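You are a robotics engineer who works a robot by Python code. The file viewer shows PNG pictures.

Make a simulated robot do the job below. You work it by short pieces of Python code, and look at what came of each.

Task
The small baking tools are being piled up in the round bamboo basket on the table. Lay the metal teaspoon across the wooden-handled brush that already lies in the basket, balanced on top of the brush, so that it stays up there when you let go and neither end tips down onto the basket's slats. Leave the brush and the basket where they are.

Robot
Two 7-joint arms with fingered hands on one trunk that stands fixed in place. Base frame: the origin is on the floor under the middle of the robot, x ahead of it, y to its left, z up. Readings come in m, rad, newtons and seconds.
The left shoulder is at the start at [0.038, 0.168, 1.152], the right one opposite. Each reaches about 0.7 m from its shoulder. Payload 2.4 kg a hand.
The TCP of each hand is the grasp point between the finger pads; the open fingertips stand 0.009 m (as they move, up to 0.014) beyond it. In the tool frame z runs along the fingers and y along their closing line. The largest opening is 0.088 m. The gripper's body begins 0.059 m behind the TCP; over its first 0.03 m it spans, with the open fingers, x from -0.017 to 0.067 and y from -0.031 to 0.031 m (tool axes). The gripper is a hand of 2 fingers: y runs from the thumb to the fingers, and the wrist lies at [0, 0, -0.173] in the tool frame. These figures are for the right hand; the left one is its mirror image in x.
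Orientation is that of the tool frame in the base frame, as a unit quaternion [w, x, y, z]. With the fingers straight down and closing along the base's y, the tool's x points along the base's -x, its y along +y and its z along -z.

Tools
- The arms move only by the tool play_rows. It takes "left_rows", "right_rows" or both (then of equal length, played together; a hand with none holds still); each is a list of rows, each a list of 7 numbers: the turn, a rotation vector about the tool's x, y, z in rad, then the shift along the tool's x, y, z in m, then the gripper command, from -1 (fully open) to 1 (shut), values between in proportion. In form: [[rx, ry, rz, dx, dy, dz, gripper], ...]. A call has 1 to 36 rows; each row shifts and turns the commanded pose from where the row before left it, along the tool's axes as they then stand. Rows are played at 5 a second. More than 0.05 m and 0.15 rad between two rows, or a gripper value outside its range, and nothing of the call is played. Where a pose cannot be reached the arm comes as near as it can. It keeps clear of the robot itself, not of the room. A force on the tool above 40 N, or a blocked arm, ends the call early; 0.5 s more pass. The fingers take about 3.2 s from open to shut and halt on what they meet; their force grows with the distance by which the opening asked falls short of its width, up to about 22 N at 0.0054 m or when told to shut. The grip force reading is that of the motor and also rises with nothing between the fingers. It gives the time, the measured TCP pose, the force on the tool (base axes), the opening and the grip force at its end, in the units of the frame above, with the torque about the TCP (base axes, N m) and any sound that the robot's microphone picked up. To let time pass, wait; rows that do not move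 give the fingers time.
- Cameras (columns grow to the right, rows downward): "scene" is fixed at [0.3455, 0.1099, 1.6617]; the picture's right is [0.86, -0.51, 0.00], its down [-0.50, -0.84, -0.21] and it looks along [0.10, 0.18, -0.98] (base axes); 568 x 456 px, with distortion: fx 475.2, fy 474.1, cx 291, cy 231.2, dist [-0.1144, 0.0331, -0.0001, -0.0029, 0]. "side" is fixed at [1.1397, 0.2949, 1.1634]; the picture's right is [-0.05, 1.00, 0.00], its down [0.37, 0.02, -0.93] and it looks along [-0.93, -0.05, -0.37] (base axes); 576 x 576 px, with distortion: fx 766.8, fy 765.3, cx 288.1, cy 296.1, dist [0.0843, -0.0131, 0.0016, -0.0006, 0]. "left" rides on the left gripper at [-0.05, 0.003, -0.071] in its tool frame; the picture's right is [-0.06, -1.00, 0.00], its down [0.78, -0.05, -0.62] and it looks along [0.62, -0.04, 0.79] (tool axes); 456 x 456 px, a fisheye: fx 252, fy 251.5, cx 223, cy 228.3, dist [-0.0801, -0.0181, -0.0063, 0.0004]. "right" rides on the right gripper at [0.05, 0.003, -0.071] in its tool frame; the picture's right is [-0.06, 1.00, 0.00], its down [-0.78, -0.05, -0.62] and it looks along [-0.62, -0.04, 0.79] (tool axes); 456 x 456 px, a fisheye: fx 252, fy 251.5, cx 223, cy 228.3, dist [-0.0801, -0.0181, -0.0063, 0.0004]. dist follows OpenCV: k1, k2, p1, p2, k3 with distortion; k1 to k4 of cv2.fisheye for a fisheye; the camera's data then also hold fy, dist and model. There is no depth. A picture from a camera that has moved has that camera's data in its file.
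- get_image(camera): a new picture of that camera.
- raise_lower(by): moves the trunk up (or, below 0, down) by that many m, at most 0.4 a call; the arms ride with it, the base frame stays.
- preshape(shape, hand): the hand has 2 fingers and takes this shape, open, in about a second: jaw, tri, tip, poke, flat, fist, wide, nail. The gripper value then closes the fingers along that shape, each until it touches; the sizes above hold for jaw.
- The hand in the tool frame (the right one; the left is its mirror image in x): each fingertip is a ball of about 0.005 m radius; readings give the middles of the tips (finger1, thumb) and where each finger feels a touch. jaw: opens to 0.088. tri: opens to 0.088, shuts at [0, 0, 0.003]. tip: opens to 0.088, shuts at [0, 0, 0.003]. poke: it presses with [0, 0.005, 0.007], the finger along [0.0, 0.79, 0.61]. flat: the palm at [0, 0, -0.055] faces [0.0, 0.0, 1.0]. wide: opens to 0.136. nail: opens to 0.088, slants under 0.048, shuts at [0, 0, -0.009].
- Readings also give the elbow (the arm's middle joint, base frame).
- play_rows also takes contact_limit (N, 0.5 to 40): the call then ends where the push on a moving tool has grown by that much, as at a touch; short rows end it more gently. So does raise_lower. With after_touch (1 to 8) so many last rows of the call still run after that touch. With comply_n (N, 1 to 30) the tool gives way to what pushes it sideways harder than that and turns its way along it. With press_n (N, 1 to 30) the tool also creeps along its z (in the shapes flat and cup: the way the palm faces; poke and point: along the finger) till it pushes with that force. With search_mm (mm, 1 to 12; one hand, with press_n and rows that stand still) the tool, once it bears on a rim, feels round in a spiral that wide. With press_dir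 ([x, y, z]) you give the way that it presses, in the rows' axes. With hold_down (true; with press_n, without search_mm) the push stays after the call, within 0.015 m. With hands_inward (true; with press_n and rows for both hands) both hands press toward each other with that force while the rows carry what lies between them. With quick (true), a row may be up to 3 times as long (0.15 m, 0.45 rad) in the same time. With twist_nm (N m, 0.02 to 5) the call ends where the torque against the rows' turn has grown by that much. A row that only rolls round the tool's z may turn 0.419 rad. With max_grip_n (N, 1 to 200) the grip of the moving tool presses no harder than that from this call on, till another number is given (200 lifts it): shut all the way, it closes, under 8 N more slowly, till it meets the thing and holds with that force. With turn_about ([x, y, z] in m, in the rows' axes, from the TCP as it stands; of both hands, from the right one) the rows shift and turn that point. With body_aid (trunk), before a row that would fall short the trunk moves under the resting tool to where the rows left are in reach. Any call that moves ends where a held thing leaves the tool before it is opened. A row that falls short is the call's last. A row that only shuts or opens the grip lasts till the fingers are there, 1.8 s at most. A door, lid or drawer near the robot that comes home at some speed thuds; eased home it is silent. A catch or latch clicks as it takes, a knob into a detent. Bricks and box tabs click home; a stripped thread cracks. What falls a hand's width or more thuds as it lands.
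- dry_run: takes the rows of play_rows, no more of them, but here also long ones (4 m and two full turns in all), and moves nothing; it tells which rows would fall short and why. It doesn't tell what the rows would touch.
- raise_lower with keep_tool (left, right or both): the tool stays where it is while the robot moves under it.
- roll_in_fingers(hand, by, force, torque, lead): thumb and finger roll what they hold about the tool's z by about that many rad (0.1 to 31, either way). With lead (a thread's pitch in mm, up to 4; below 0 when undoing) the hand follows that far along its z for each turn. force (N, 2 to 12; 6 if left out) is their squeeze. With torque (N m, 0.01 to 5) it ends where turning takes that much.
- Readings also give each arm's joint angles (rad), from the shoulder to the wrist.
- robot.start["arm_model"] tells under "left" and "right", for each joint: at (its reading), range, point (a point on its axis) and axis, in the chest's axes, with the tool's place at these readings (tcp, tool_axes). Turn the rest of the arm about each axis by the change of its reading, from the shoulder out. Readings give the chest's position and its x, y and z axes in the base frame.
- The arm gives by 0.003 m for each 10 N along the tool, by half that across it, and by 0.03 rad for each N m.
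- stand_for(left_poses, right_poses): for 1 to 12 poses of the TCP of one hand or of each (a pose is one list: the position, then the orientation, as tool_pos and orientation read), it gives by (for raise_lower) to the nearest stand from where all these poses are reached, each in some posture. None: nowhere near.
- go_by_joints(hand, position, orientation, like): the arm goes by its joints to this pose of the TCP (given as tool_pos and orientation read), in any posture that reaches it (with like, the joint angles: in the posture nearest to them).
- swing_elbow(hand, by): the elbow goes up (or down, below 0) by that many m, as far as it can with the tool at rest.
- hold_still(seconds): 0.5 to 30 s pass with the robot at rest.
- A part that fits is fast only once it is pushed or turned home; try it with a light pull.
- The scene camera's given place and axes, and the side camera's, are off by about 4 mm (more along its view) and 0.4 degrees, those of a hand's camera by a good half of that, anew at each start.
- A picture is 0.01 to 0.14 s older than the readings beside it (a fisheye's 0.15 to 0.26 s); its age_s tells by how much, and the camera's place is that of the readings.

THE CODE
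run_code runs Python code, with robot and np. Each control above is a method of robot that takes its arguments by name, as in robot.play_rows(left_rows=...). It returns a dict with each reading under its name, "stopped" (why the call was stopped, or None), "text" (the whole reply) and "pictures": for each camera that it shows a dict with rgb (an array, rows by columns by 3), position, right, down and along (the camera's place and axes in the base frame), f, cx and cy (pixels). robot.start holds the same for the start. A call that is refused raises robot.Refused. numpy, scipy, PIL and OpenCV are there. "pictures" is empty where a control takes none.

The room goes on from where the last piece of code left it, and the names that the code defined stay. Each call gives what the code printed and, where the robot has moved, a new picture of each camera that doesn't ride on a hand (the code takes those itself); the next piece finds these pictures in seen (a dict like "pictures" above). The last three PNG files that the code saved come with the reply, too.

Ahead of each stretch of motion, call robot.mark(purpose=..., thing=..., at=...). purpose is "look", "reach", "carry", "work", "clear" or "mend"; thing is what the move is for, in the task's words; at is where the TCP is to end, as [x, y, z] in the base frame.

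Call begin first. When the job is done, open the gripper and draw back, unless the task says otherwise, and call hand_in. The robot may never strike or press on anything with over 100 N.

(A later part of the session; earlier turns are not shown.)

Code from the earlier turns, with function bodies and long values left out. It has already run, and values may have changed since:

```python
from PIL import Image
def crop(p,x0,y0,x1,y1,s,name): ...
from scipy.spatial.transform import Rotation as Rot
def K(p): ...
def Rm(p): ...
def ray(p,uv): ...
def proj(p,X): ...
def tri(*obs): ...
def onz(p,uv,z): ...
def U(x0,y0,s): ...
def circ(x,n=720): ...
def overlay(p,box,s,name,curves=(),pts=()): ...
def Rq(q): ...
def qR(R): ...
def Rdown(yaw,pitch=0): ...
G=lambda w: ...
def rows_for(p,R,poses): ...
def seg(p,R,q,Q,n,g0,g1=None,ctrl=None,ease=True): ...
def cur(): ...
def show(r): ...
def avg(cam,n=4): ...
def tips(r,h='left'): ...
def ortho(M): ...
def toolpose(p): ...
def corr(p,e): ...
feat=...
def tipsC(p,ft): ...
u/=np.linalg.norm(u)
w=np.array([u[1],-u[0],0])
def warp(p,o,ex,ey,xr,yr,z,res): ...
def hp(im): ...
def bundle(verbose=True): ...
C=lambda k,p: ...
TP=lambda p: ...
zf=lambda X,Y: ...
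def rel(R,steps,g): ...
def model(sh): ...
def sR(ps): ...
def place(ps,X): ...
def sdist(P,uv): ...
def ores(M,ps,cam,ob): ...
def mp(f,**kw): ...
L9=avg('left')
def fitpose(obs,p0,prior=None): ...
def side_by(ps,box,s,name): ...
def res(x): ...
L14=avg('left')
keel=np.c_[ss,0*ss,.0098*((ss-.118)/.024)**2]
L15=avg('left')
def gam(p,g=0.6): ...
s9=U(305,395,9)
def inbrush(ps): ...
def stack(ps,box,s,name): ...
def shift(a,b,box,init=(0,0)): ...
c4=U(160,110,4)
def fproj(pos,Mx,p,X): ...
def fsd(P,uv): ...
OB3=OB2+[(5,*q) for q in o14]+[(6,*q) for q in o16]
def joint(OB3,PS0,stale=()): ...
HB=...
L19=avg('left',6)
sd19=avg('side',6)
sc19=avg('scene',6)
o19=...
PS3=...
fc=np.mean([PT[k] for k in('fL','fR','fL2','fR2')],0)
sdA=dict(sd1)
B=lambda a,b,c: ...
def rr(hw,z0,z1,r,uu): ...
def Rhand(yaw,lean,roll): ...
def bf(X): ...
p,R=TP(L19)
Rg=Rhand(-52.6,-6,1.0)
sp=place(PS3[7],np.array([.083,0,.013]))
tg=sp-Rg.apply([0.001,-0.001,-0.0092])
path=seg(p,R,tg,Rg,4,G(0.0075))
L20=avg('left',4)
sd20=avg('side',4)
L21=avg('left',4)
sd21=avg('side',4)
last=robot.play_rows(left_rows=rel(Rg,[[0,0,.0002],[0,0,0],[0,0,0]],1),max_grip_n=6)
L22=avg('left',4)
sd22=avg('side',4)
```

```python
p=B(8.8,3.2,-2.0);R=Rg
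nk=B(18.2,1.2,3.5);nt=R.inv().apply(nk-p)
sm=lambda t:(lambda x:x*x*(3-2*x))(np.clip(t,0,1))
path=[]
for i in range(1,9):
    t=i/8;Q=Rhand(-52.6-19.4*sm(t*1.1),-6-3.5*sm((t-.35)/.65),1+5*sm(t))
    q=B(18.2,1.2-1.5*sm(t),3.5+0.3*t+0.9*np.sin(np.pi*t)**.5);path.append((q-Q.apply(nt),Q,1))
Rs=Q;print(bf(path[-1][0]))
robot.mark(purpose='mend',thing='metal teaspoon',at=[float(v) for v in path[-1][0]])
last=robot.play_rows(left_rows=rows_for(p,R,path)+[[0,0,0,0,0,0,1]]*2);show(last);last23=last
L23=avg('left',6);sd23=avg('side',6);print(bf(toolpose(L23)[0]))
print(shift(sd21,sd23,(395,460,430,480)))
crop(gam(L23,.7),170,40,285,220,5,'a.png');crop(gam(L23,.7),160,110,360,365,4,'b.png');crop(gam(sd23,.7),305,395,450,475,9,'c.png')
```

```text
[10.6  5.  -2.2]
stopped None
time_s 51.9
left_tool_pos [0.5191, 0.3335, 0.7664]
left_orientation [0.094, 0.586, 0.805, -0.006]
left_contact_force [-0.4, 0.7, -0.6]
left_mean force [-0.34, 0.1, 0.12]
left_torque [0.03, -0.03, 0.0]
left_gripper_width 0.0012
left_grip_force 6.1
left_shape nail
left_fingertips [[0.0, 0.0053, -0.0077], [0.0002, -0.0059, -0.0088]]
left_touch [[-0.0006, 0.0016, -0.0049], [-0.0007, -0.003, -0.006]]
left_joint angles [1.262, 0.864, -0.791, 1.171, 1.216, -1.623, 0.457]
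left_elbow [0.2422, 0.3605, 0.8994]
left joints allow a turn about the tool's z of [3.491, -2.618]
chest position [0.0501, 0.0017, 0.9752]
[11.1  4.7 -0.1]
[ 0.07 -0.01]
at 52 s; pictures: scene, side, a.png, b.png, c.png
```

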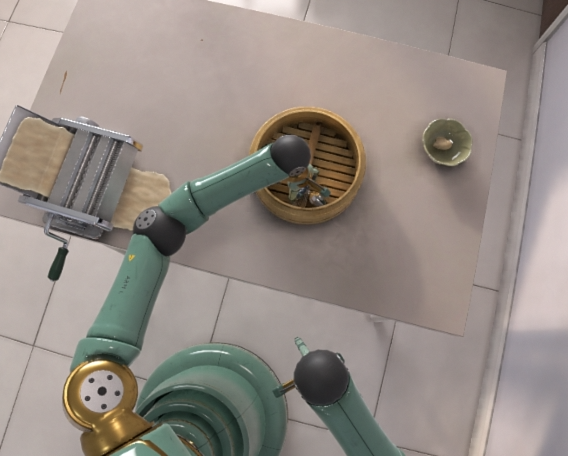

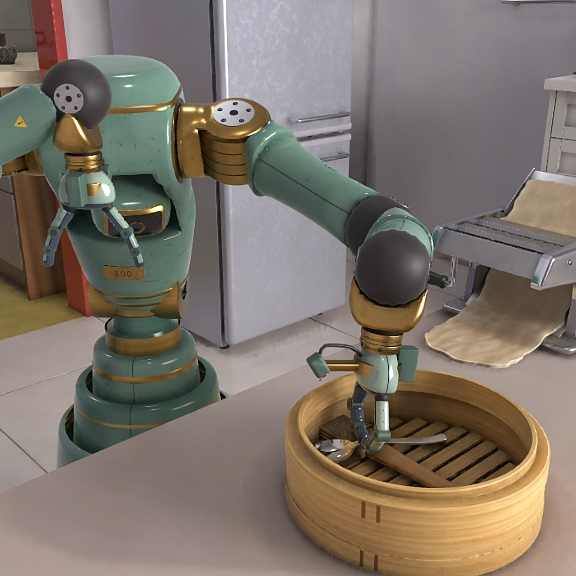

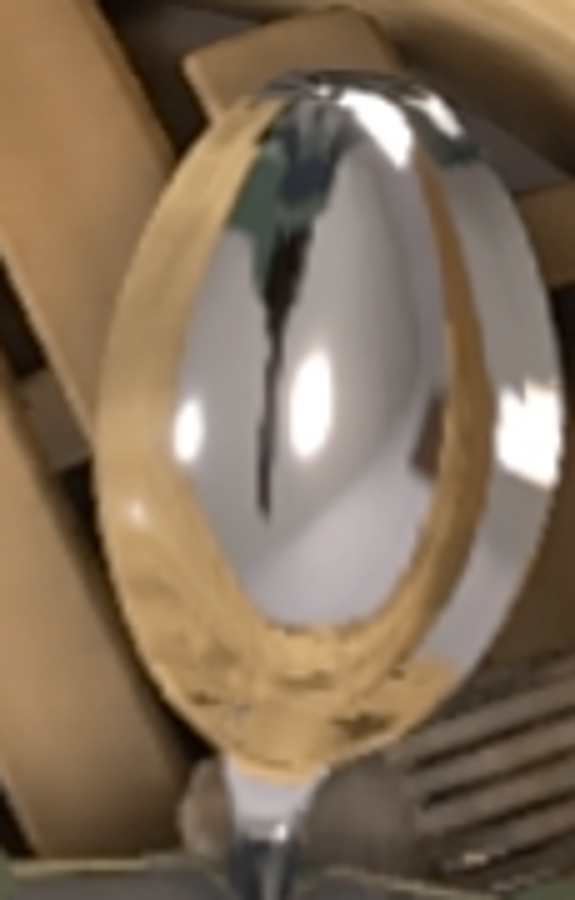

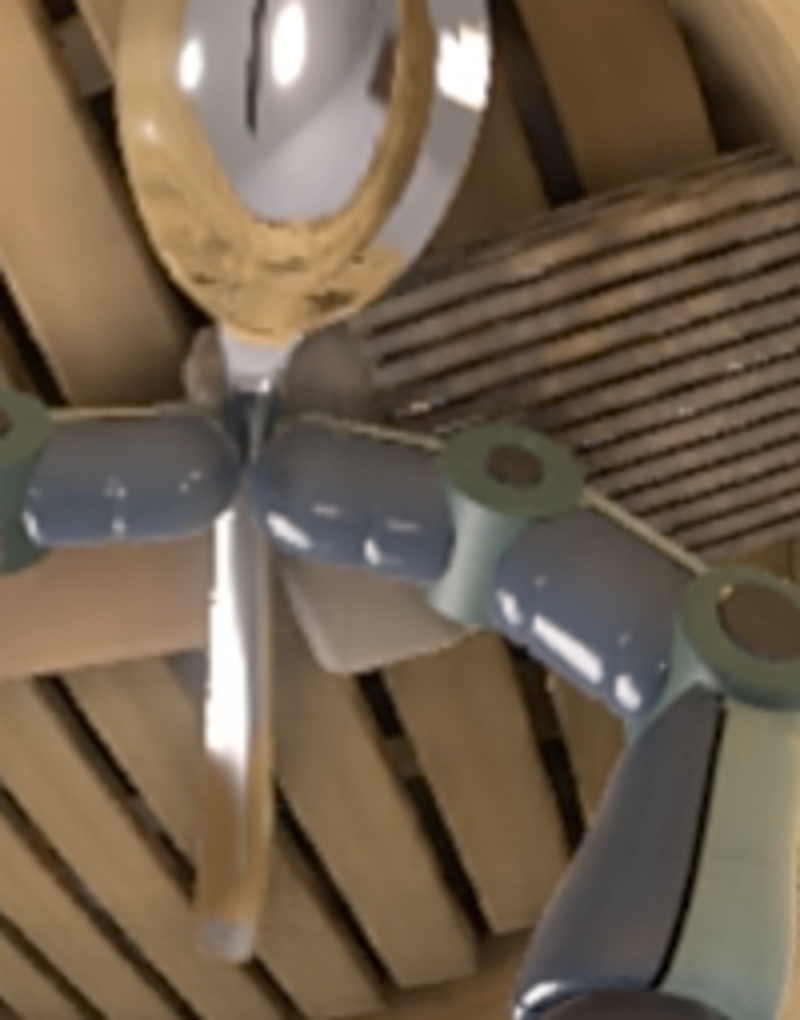

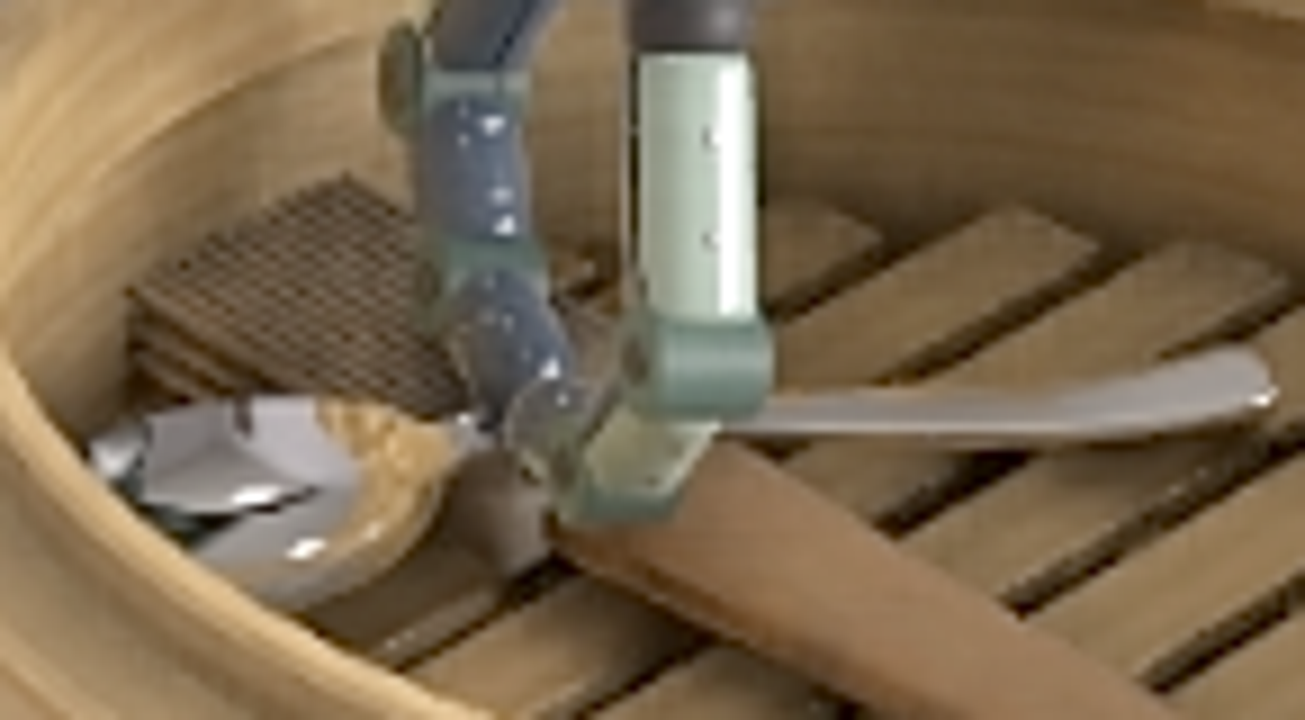

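```python
A7=U(170,40,5)
o23=[('L',L23,{**mp(A7,rim=[(288,72),(385,72),(222,115),(168,185),(125,280),(98,380),(95,470),(112,570),(147,665),(195,735),(445,100),(500,170),(542,265),(563,360),(560,460),(535,555),(492,645),(430,715),(375,750)],neck=[(277,772)],cl=[(265,850)]),**mp(c4,cl=[(243,560),(239,660),(237,760),(232,860),(226,925)],end=[(226,964)])}),
('sd',sd23,mp(s9,rim=[(92,445),(140,420),(210,400),(290,394),(360,400),(410,416),(440,475),(405,520),(350,560),(280,582)],cl=[(480,432),(800,413),(900,410),(1000,412),(1100,404),(1200,384)],end=[(1272,376)]))]
feat['fL'].append(('L',L23,c4(334,668)));feat['fR'].append(('L',L23,c4(190,358)))
feat['s4']=[('L',L23,c4(495,935)),('sd',sd23,s9(800,198)),('L',L19,c4(358,906))]
feat['s5']=[('L',L23,c4(400,988)),('sd',sd23,s9(1102,247))]
feat['s6']=[('L',L23,c4(478,972)),('sd',sd23,s9(1015,205))]
feat['s4']=[('L',L23,c4(495,935)),('sd',sd23,s9(885,238))]
for k in('s4','s5','s6'): X,er=tri(*[(C(a,b),c) for a,b,c in feat[k]]);print(k,bf(X),er)
OB4=OB3+[(7,*q) for q in o19]+[(8,*q) for q in o23]
E,D,PT,sh,PS3,cp=joint(OB4,np.vstack([PS3,np.r_[B(5,6,4),np.radians([-72,0,-10])]]),stale=(L15,L9,L14))
M=model(sh);fc=np.mean([PT[k] for k in('fL','fR','fL2','fR2')],0)
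print((sh*1000).round(1));print('fc',fc,[bf(PT[k]).tolist() for k in('s3','s4','s5','s6','bL','bR')])
for i in(6,7,8): print(np.degrees(PS3[i,3:]).round(1));inbrush(PS3[i])
print(bf(TP(L23)[0]))
overlay(gam(C('sd',sd23),.7),(305,395,450,475),9,'b.png',[place(PS3[8],M['rim']),place(PS3[8],M['cl']),place(PS3[8],keel)])
```

```text
s4 [-52.5  -0.1   6.1] [0.0049, 0.0049]
s5 [-68.8  15.7   3.3] [0.0027, 0.0027]
s6 [-67.3   4.7   4.3] [0.0026, 0.0026]
rms 1.9995015310662296 252.19887987243493
[  1.9   1.7   1.    2.5   6.4  10.4  13.1  11.7 117.6  22.6  14.2  11.7
  10.3 -10.   -2.2]
fc [0.50856358 0.33812329 0.76890336] [[-68.0, -13.7, -11.4], [-86.5, 4.7, -11.7], [-96.9, 22.9, -11.6], [-96.7, 9.6, -11.6], [-17.3, -49.3, 0.5], [16.3, -49.6, -0.6]]
[-53.3   1.2   9.4]
ref [-0.6  0.6  6.7]
neck [14.2 -1.3  6.7]
h61 [-19.3   3.8   2.1]
low [-62.6  10.9  -6.5]
bowl [37.5 -2.5 -4.3]
[-52.1  -5.5  -7.3]
ref [3.1 2.5 5. ]
neck [17.9  0.8  3.2]
h61 [-16.1   4.1   2.6]
low [-60.5   8.1  -0.8]
bowl [ 39.4  -3.2 -10.5]
[-72.7  -1.7  -9.5]
ref [5.8 5.7 5.2]
neck [19.1 -1.1  4.4]
h61 [-11.5  13.7   1.5]
low [-51.5  32.7  -4.8]
bowl [ 38.5 -13.2  -7.8]
[11.2  4.7 -0.7]
at 52 s; pictures: b.png
```

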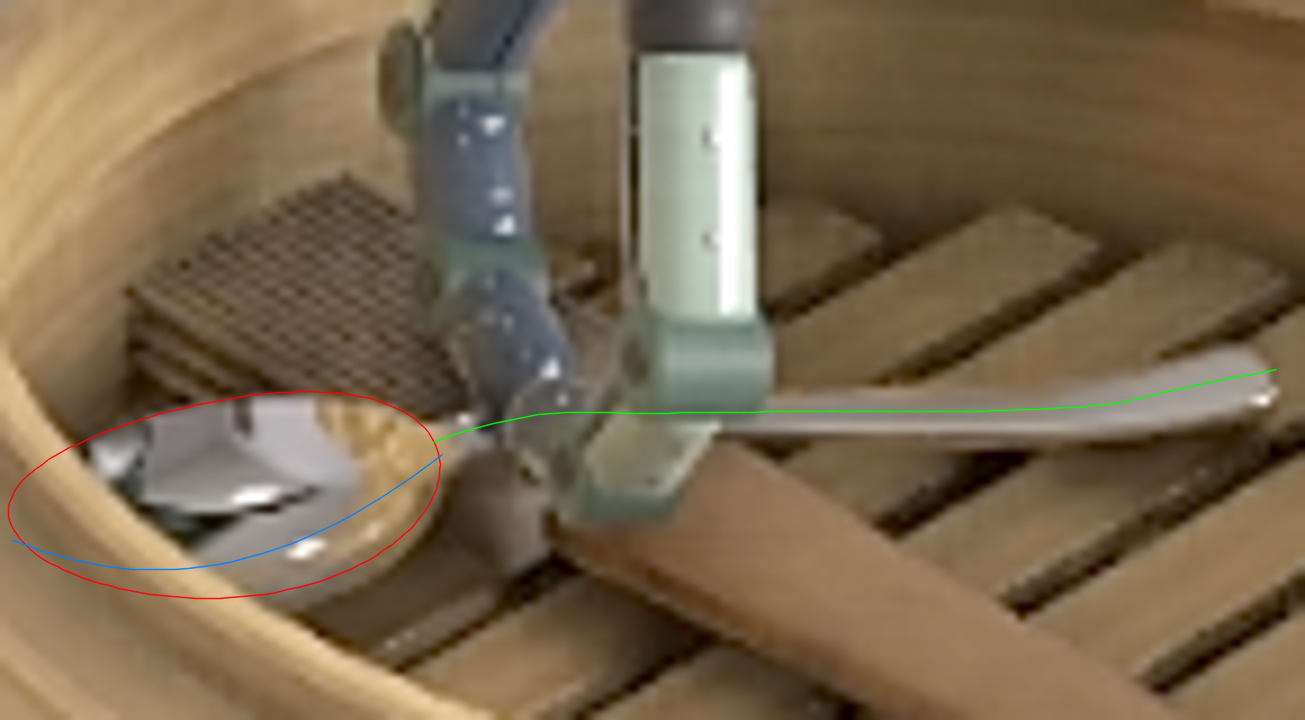

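```python
for k in('s4','s5','s6'): del feat[k];del PT[k]
zz=fc[2]-.0114
for q in[(495,935),(400,988),(478,972)]: print('L23',q,bf(onz(C('L',L23),c4(*q),zz)))
for q in[(384,830),(480,808),(358,906),(168,970),(140,992),(62,998)]: print('L19',q,bf(onz(C('L',L19),c4(*q),zz)))
for q in[(805,196),(885,238),(1015,205),(1102,247),(1195,238),(1290,280)]: print('sd',q,bf(onz(C('sd',sd23),s9(*q),zz)))
im=np.hstack([warp(gam(C(k,q),.6),fc,w,u,(-.11,-.03),(-.04,.075),zz,.0002) for k,q in(('sd',sdA),('L',L23),('L',L14))]);Image.fromarray(im).save('a.png')
```

```text
L23 (495, 935) [-85.8   4.9 -11.4]
L23 (400, 988) [-96.1  22.9 -11.4]
L23 (478, 972) [-95.9   9.8 -11.4]
L19 (384, 830) [-68.4 -13.6 -11.4]
L19 (480, 808) [-68.2 -27.6 -11.4]
L19 (358, 906) [-85.9  -9.6 -11.4]
L19 (168, 970) [-95.4  20.9 -11.4]
L19 (140, 992) [-101.4   26.6  -11.4]
L19 (62, 998) [-100.9   39.6  -11.4]
sd (805, 196) [-67.9 -25.9 -11.4]
sd (885, 238) [-67.7 -13.9 -11.4]
sd (1015, 205) [-84.3  -8.9 -11.4]
sd (1102, 247) [-84.5   3.4 -11.4]
sd (1195, 238) [-93.9   9.1 -11.4]
sd (1290, 280) [-94.7  21.6 -11.4]
at 52 s; pictures: a.png
```

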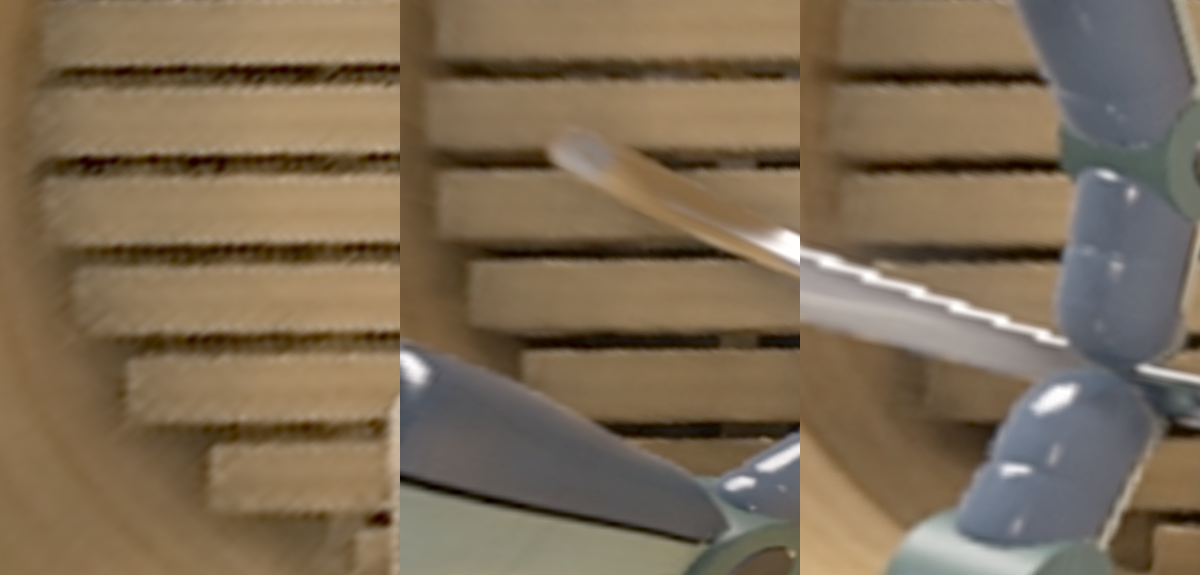

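```python
ax=sR(PS3[8]).apply([1,0,0]);ax[2]=0
robot.mark(purpose='carry',thing='metal teaspoon',at=[0.519,0.334,0.7655])
last=robot.play_rows(left_rows=rel(Rs,[-ax*.0005+[0,0,-.0002],-ax*.0005+[0,0,-.0003]]+[[0,0,-.0004]]*7,1),contact_limit=0.8);show(last);last24=last
L24=avg('left',6);sd24=avg('side',6);print(bf(toolpose(L24)[0]))
SB=dict(body=(360,355,398,392),fknuckle=(375,430,391,442),hend=(428,431,449,444),hmid=(395,436,425,445),bowl=(320,437,356,460),bristles=(322,418,345,432),bhandle=(395,460,430,480))
for nme,bx in SB.items(): print('side',nme,shift(sd23,sd24,bx))
for nme,bx in HB.items(): print(nme,shift(L23,L24,bx))
side_by([gam(L23,.7),gam(L24,.7)],(160,35,350,365),3,'a.png')
stack([gam(sd23,.7),gam(sd24,.7)],(305,405,455,470),8,'b.png')
```

```text
stopped stopped in row 3 (left hand): the force on the tool changed by as much as was asked; the commanded pose now lies on the row's line, as far along as the tool got
time_s 53.0
left_tool_pos [0.5191, 0.3335, 0.7679]
left_orientation [0.094, 0.585, 0.805, -0.005]
left_contact_force [0.4, -0.6, 1.5]
left_torque [0.01, -0.03, -0.02]
left_gripper_width 0.0015
left_grip_force 6.2
left_shape nail
left_fingertips [[-0.0002, 0.0043, -0.0084], [-0.0004, -0.006, -0.0102]]
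left_touch [[-0.0006, 0.003, -0.0052], [-0.0004, -0.0025, -0.0061]]
left_joint angles [1.264, 0.86, -0.791, 1.162, 1.216, -1.623, 0.452]
left_elbow [0.241, 0.3634, 0.9003]
left joints allow a turn about the tool's z of [3.491, -2.618]
chest position [0.05, 0.0016, 0.9752]
[11.3  4.5 -1.3]
side body [0.93 0.79]
side fknuckle [0.89 0.82]
side hend [ 0.97 -0.24]
side hmid [0.32 0.03]
side bowl [0.84 0.82]
side bristles [ 0.05 -0.15]
side bhandle [ 0.28 -0.06]
fjoint [ 0.11 -0.  ]
tjoint [0.12 0.08]
ftip [-0.18  0.25]
ttip [0.35 0.37]
bowl [ 0.24 -0.46]
neck [-0.15  0.44]
slatend [ 2.04 -0.29]
ferrule [ 1.52 -0.73]
at 53 s; pictures: scene, side, a.png, b.png
```

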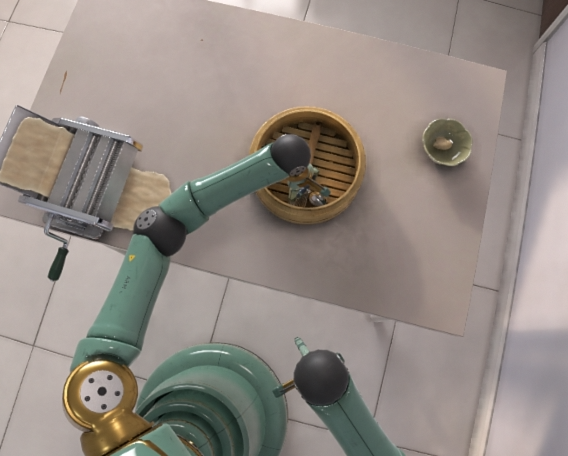

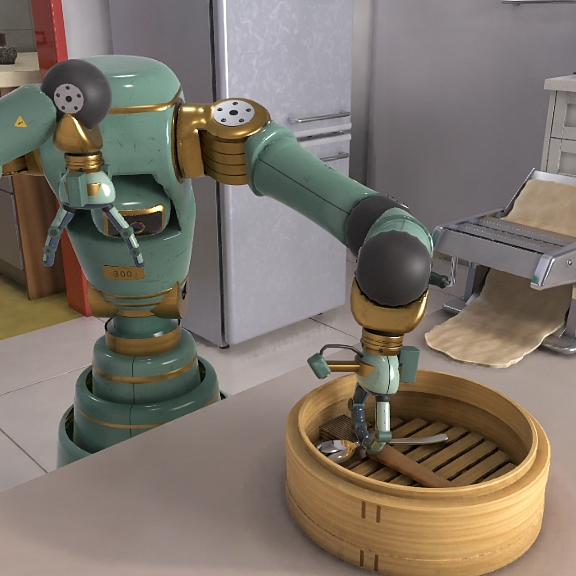

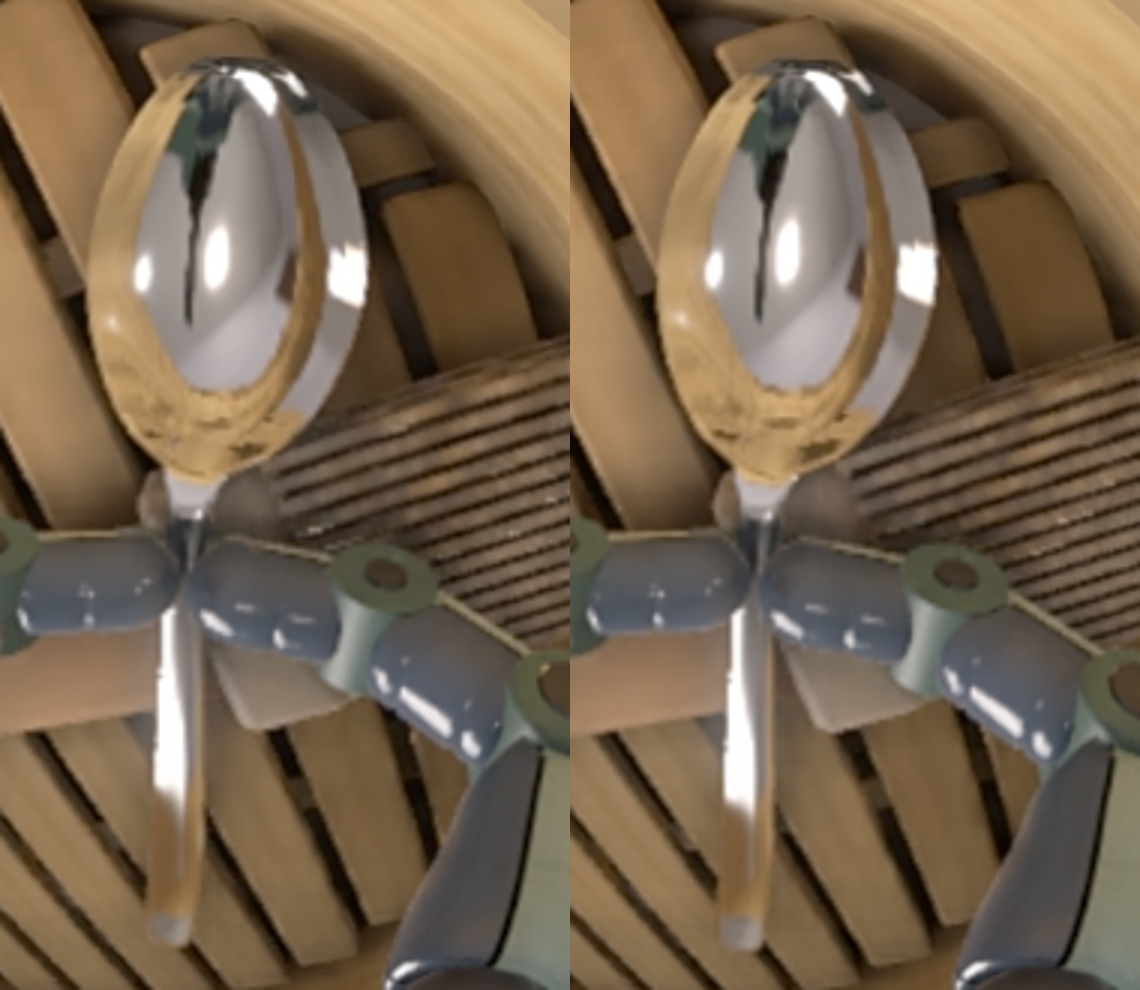

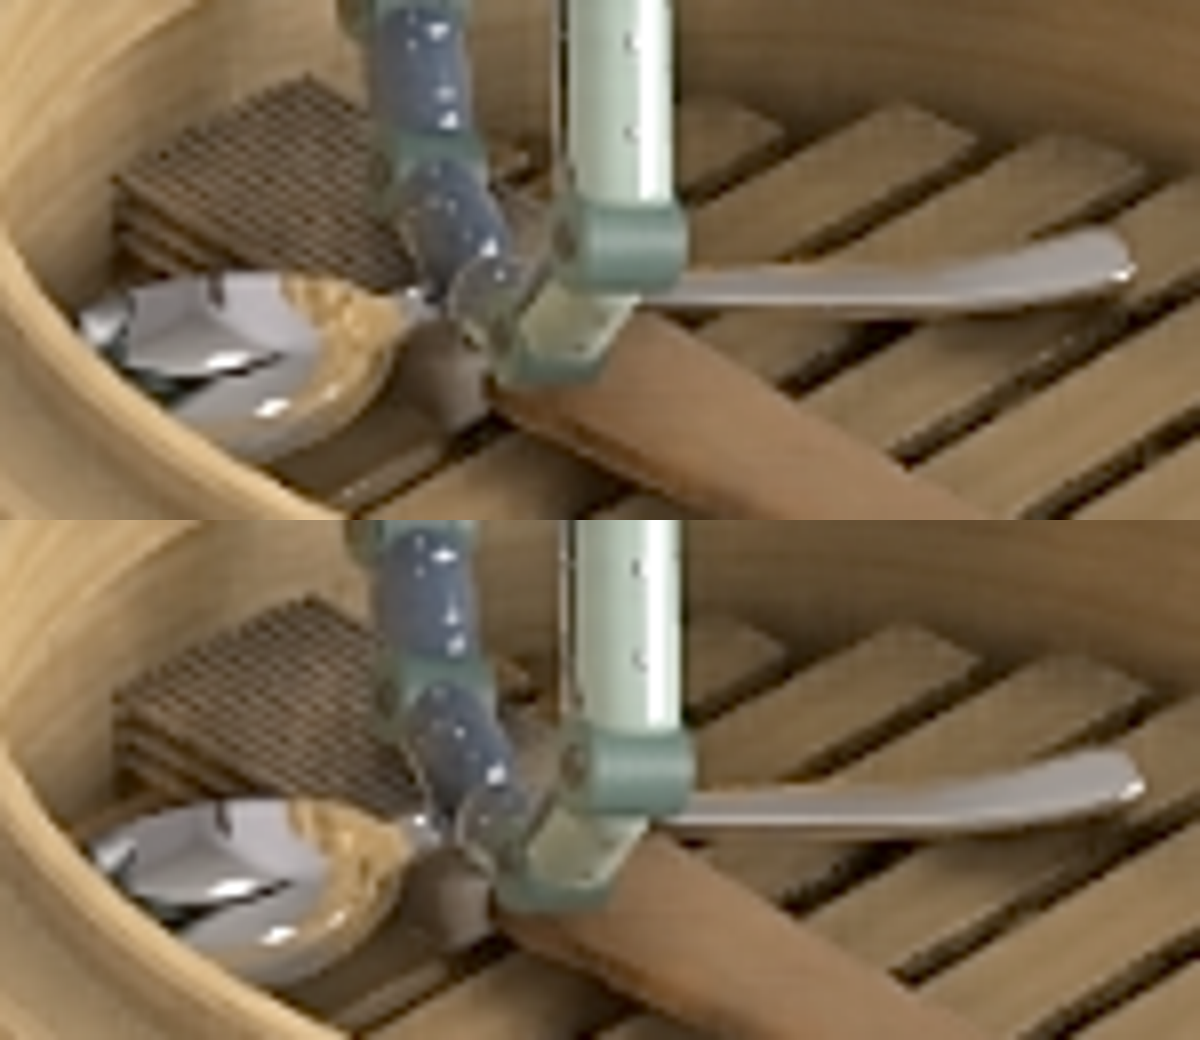

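```python
robot.mark(purpose='clear',thing='metal teaspoon',at=[0.519,0.334,0.767])
last=robot.play_rows(left_rows=[[0,0,0,0,0,0,G(0.0125)]]*6);show(last);last25=last
L25=avg('left',6);sd25=avg('side',6);print(bf(toolpose(L25)[0]))
for nme,bx in SB.items(): print('side',nme,shift(sd24,sd25,bx))
crop(gam(L25,.7),170,40,285,220,5,'a.png');crop(gam(L25,.7),160,110,360,365,4,'b.png');crop(gam(sd25,.7),305,395,455,475,9,'c.png')
```

```text
stopped None
time_s 54.9
left_tool_pos [0.5192, 0.3348, 0.7664]
left_orientation [0.094, 0.585, 0.805, -0.007]
left_contact_force [1.2, 0.8, 2.3]
left_mean force [0.55, 0.17, 1.09]
left_torque [-0.02, 0.01, -0.01]
left_gripper_width 0.0118
left_grip_force 0.0
left_shape nail
left_fingertips [[-0.0002, 0.0093, -0.0077], [0.0002, -0.0132, -0.0099]]
left_touch [None, [0.003, -0.0138, -0.0055]]
left_joint angles [1.262, 0.864, -0.789, 1.166, 1.216, -1.623, 0.454]
left_elbow [0.2431, 0.3605, 0.8996]
left joints allow a turn about the tool's z of [3.491, -2.618]
chest position [0.05, 0.0016, 0.9752]
[11.7  6.6 -0.2]
side body [-0.11 -0.61]
side fknuckle [ 1.81 -0.96]
side hend [-0.49 -1.25]
side hmid [-1.15 -0.89]
side bowl [-0.85 -0.82]
side bristles [-0.21 -1.22]
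side bhandle [-0.57 -1.28]
at 55 s; pictures: scene, side, a.png, b.png, c.png
```

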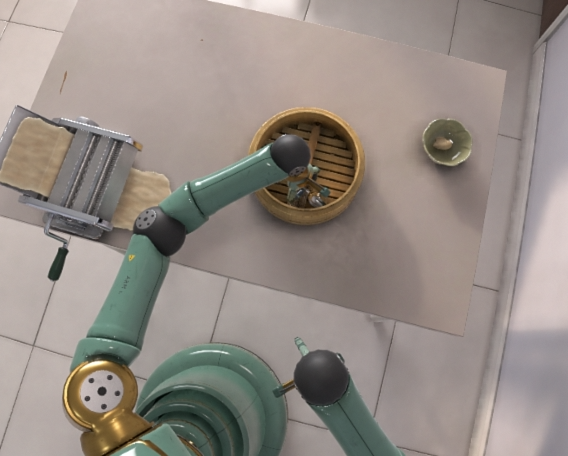

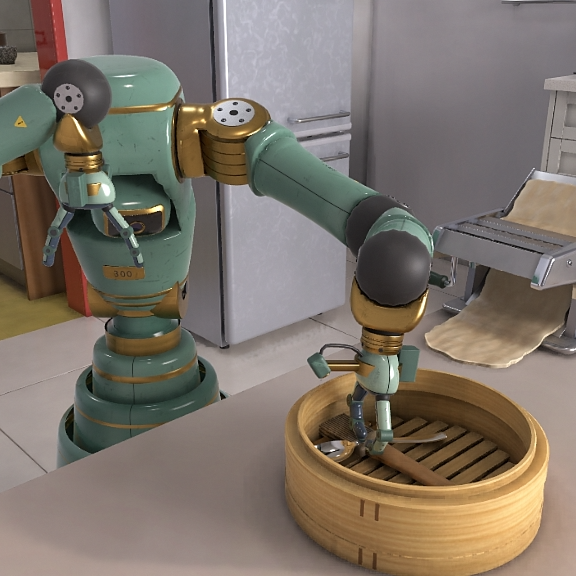

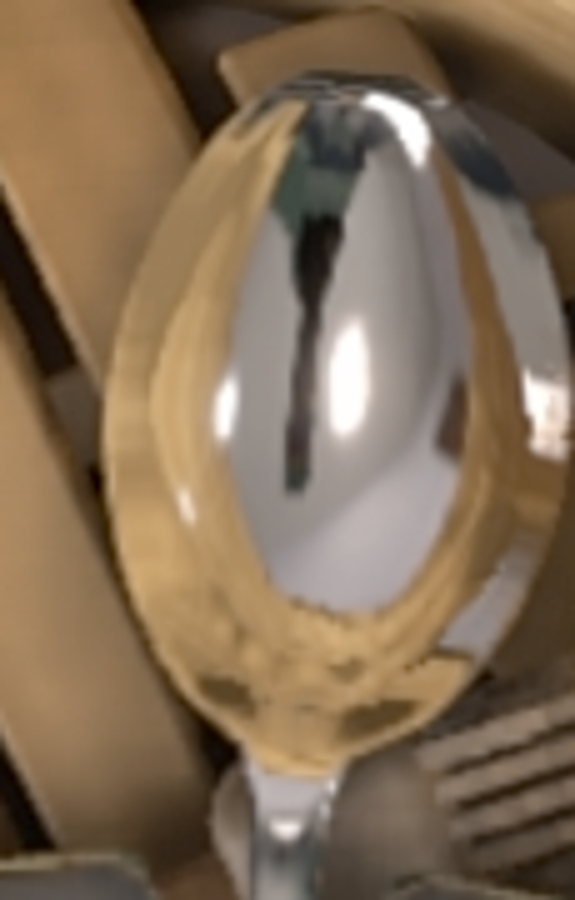

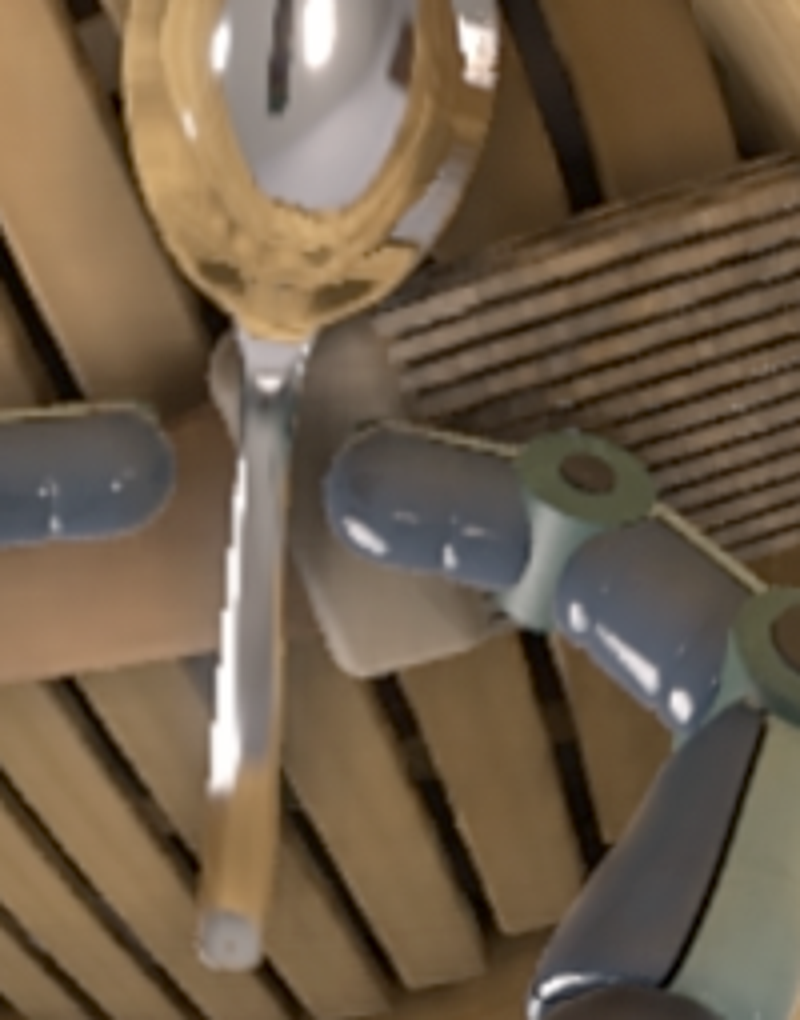

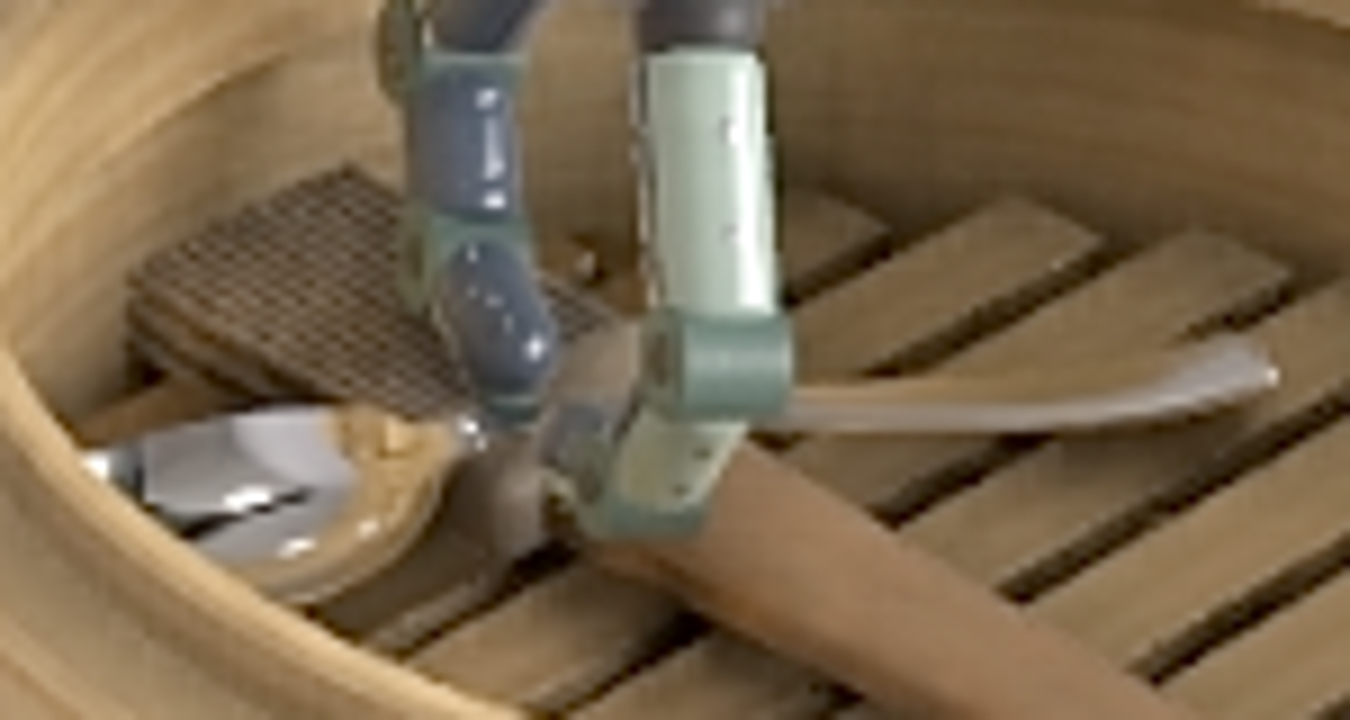

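```python
sc25=avg('scene',6)
for nme,bx in dict(basketfront=(355,495,390,525),basketR=(520,420,555,470),slats=(440,440,500,475),bhandle=(395,460,430,480),machine=(425,220,480,260)).items(): print(nme,shift(sd23,sd25,bx))
for nme,bx in dict(top=(290,102,340,125),right=(345,140,372,200),bottom=(280,208,330,228)).items(): print(nme,shift(sc19,sc25,bx))
# basket displacement on the table from the side view
q0=onz(C('sd',sd23),(470,457),zz);dB=onz(C('sd',sd23),np.array([470,457])+shift(sd23,sd25,(355,495,390,525))*0.87,zz)-q0;print('dB',dB)
def moved(p,d): q=dict(p);q['position']=np.array(p['position'])-d;return q
L25m=moved(L25,dB);sd25m=moved(sd25,dB)
o25=[('L',L25m,{**mp(A7,rim=[(305,72),(400,76),(240,112),(185,180),(138,275),(108,375),(103,470),(118,565),(153,660),(205,728),(462,108),(515,175),(555,270),(574,370),(568,470),(543,565),(500,650),(440,715),(385,750)],neck=[(297,770)],cl=[(287,850)]),**mp(c4,cl=[(262,480),(256,580),(250,680),(243,780),(235,880),(231,935)],end=[(229,970)])}),
('sd',sd25m,mp(s9,rim=[(90,452),(150,432),(220,414),(290,405),(360,404),(410,416),(442,478),(408,520),(350,556),(280,574)],cl=[(478,432),(830,410),(900,408),(1000,409),(1100,399),(1200,376)],end=[(1276,364)]))]
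feat['fL'].append(('L',L25m,c4(353,671)));feat['fR'].append(('L',L25m,c4(214,362)))
feat['s4']=[('L',L23,c4(495,935)),('sd',sd23,s9(1102,247)),('L',L25m,c4(504,934))]
feat['s5']=[('L',L23,c4(400,988)),('sd',sd23,s9(1290,280)),('L',L25m,c4(408,990))]
feat['s3'].append(('sd',sd23,s9(885,238)))
OB5=OB4+[(9,*q) for q in o25]
E,D,PT,sh,PS3,cp=joint(OB5,np.vstack([PS3,PS3[8]]),stale=(L15,L9,L14))
M=model(sh);fc=np.mean([PT[k] for k in('fL','fR','fL2','fR2')],0)
print((sh*1000).round(1));print('fc',fc,[bf(PT[k]).tolist() for k in('s3','s4','s5','bL','bR')])
for i in(7,8,9): print(np.degrees(PS3[i,3:]).round(1));inbrush(PS3[i])
print(bf(TP(L25m)[0]))
overlay(gam(C('sd',sd25m),.7),(305,395,455,475),9,'b.png',[place(PS3[9],M['rim']),place(PS3[9],M['cl']),place(PS3[9],keel)],[PT[k] for k in('s3','s4','s5','bL','bR')])
```

```text
basketfront [-1.36 -1.81]
basketR [-0.99 -1.34]
slats [-0.53 -0.96]
bhandle [-0.32 -1.37]
machine [0.08 0.  ]
top [-1.01  0.46]
right [-0.84  0.76]
bottom [-0.64  0.7 ]
dB [-0.00257314 -0.00064792  0.        ]
rms 0.8401686456720815 197.95739538103442
[  1.8   1.7   1.    2.5   6.4  10.3  12.8  11.8 117.6  22.6  14.1  11.8
  10.3  -9.6  -2.1]
fc [0.50864319 0.33807816 0.76893563] [[-68.0, -13.7, -11.4], [-86.2, 5.1, -11.9], [-96.6, 23.3, -11.7], [-17.3, -49.3, 0.6], [16.2, -49.6, -0.5]]
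[-52.1  -5.6  -7.1]
ref [3.  2.4 5.1]
neck [17.8  0.7  3.5]
h61 [-16.2   4.    2.7]
low [-60.6   8.1  -0.6]
bowl [ 39.3  -3.2 -10.5]
[-72.7  -1.9  -9.4]
ref [5.8 5.8 5.3]
neck [19.2 -1.1  4.6]
h61 [-11.6  13.8   1.7]
low [-51.5  32.8  -4.5]
bowl [ 38.4 -13.1  -7.8]
[-72.5  -2.4  -8.5]
ref [6.2 7.  4.5]
neck [19.5  0.2  3.7]
h61 [-11.2  15.1   1. ]
low [-51.2  34.1  -4.7]
bowl [ 38.8 -11.5  -9. ]
[11.9  7.  -1.3]
at 55 s; pictures: b.png
```

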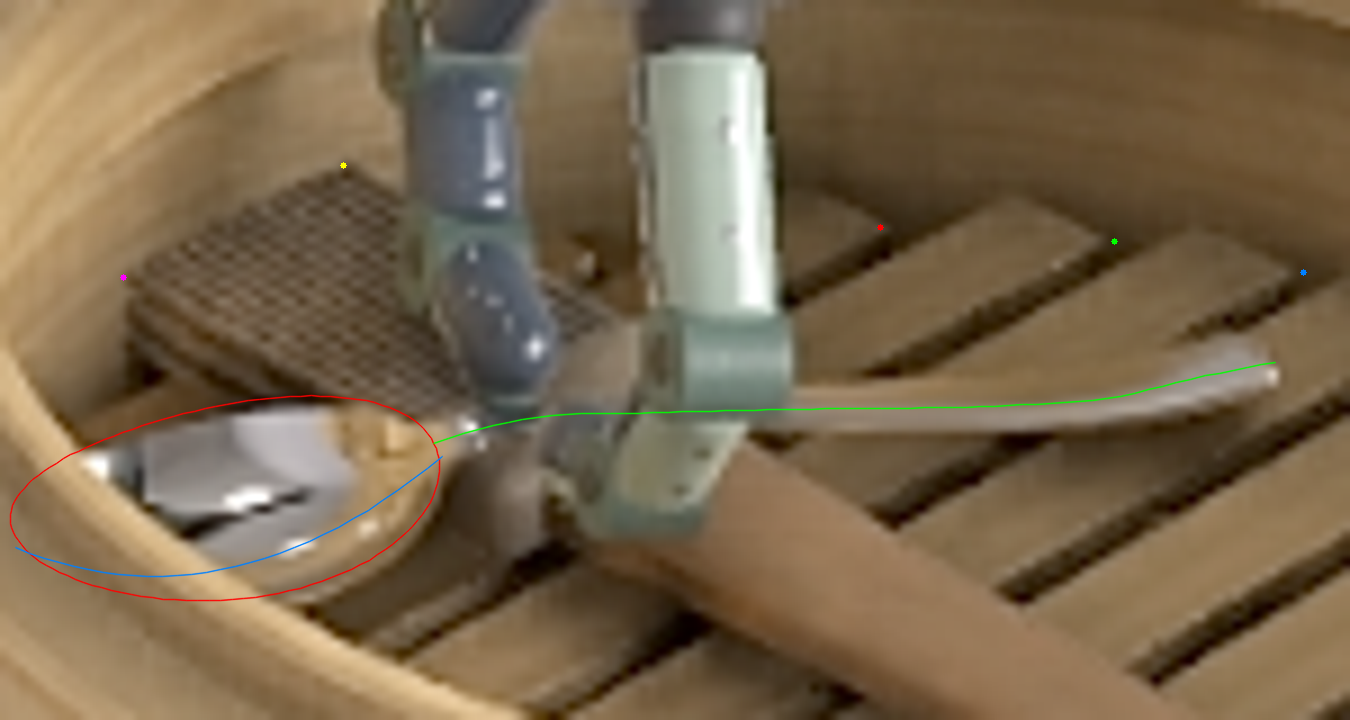

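```python
robot.mark(purpose='clear',thing='metal teaspoon',at=[0.505,0.325,0.895])
Z=np.array([0,0,1.]);yh=Rs.apply([0,1,0])*[1,1,0];bk=np.array([-.9,-.43,0])
rows=rel(Rs,[Z*.002,Z*.003,Z*.004+yh*.0005,Z*.008+yh*.003,Z*.014+yh*.003,Z*.02+yh*.001,Z*.024],G(0.0125))+rel(Rs,[Z*.024+bk*.006,Z*.017+bk*.008,Z*.009+bk*.007,Z*.003+bk*.003],-1)
t=robot.dry_run(left_rows=rows)['text'];print(t)
if 'short' not in t:
    last=robot.play_rows(left_rows=rows);show(last)
    L26=avg('left',6);sd26=avg('side',6);sc26=avg('scene',6)
    for nme,bx in SB.items(): print('side',nme,shift(sd25,sd26,bx))
    crop(gam(L26,.8),0,0,456,456,2,'a.png');crop(gam(sd26,.7),305,395,455,475,9,'c.png')
```

```text
every row is in reach
left fingertips at the last pose, as now bent (base frame): [[0.513, 0.33, 0.904], [0.492, 0.323, 0.904]]
stopped None
time_s 57.5
left_tool_pos [0.5044, 0.3275, 0.8972]
left_orientation [0.094, 0.589, 0.803, -0.006]
left_contact_force [1.6, 0.3, 0.0]
left_torque [0.03, 0.0, 0.0]
left_gripper_width 0.0867
left_grip_force 0.1
left_shape nail
left_fingertips [[0.0, 0.0491, 0.0031], [0.0006, -0.0491, 0.0022]]
left_joint angles [1.587, 0.899, -0.859, 1.225, 1.337, -1.899, 0.548]
left_elbow [0.2519, 0.3661, 0.9622]
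left joints allow a turn about the tool's z of [3.491, -2.443]
chest position [0.0501, 0.0017, 0.9752]
side body [ 15.12 -23.32]
side fknuckle [-15.41   1.41]
side hend [-0.21 -0.  ]
side hmid [-0.49 -0.17]
side bowl [ 0.06 -0.11]
side bristles [0.72 0.26]
side bhandle [-0.24 -0.1 ]
at 58 s; pictures: scene, side, a.png, c.png
```

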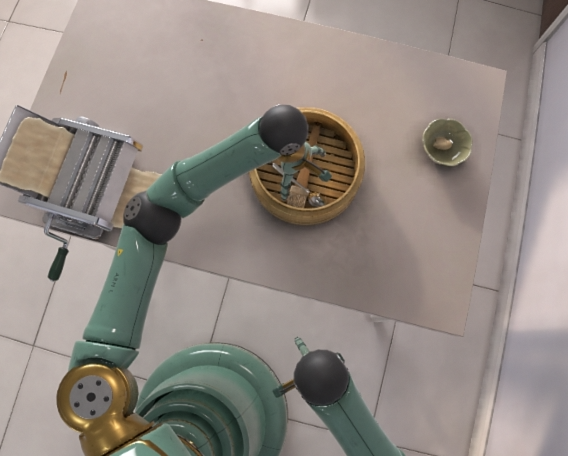

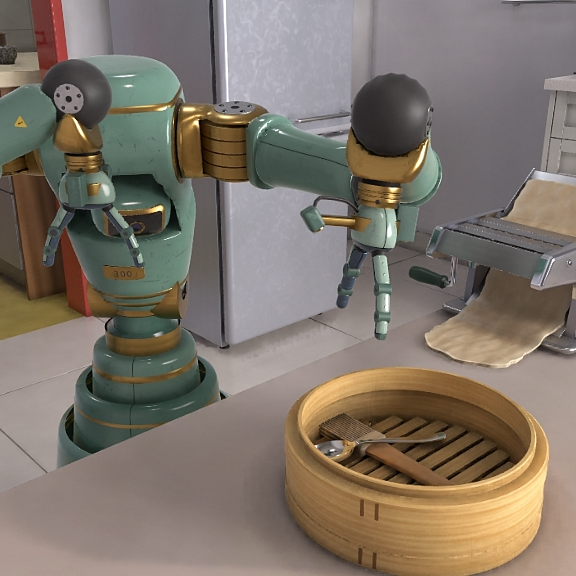

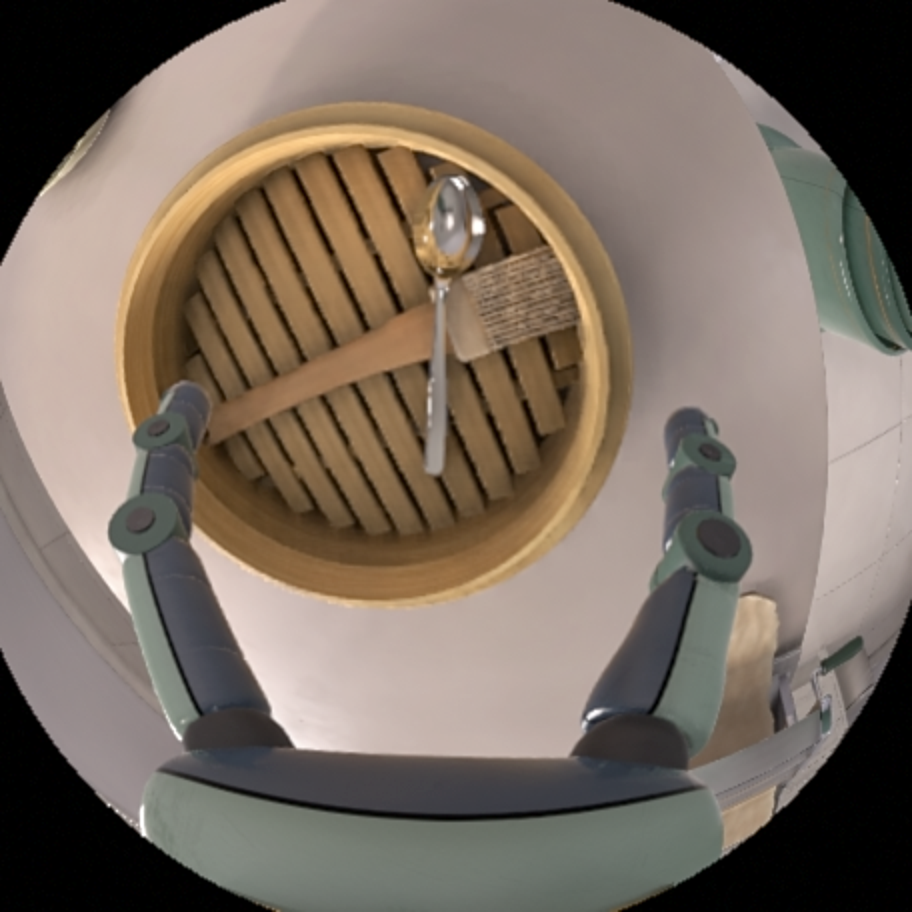

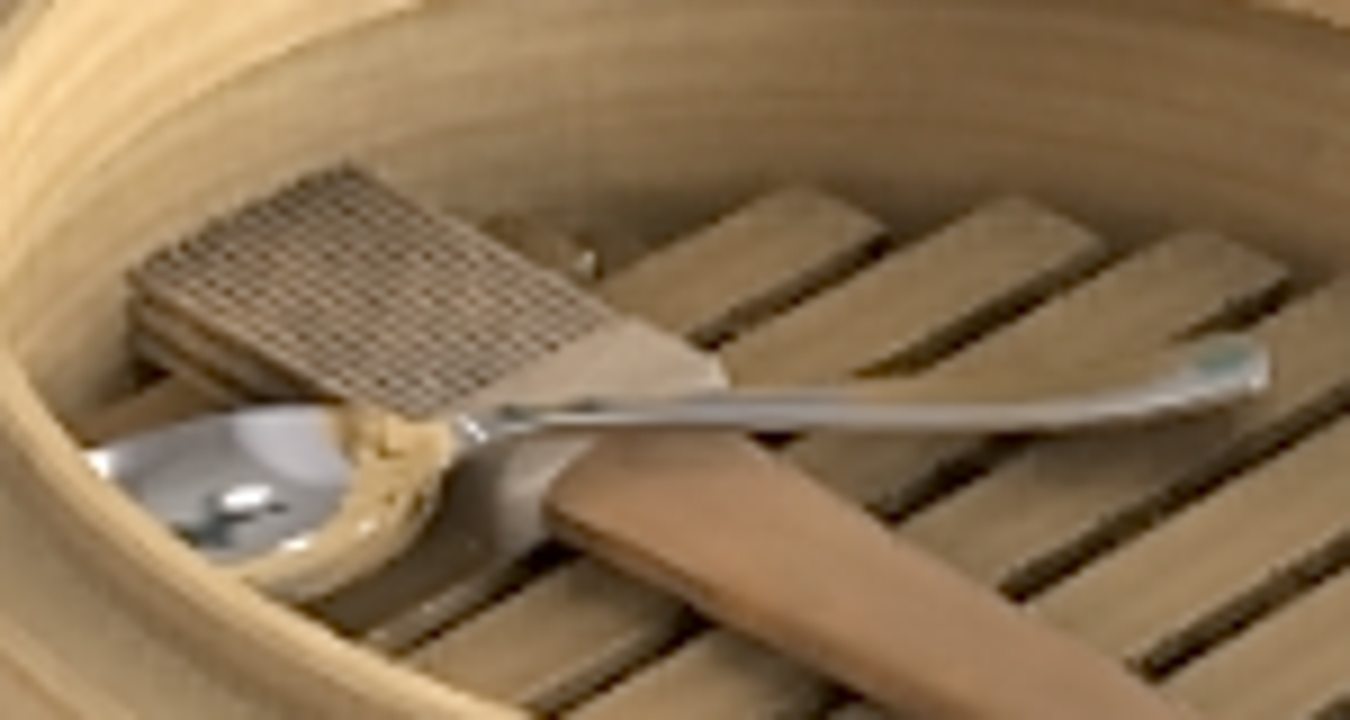

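```python
robot.hold_still(seconds=0.5);La=avg('left',6);sa=avg('side',6)
last=robot.hold_still(seconds=5);Lb=avg('left',6);sb_=avg('side',6)
for nme in('hend','hmid','bowl','bristles','bhandle'): print('side',nme,shift(sa,sb_,SB[nme]))
for nme,bx in dict(bowl=(208,86,244,138),end=(208,222,226,240),brush=(240,128,280,168)).items(): print(nme,shift(La,Lb,bx))
crop(Lb,170,65,310,255,5,'a.png');crop(sb_,295,385,475,495,7,'b.png')
```

```text
side hend [0. 0.]
side hmid [ 0.01 -0.  ]
side bowl [-0. -0.]
side bristles [-0.01  0.  ]
side bhandle [0. 0.]
bowl [-0.01  0.  ]
end [0.03 0.1 ]
brush [0.05 0.03]
at 63 s; pictures: scene, side, a.png, b.png
```

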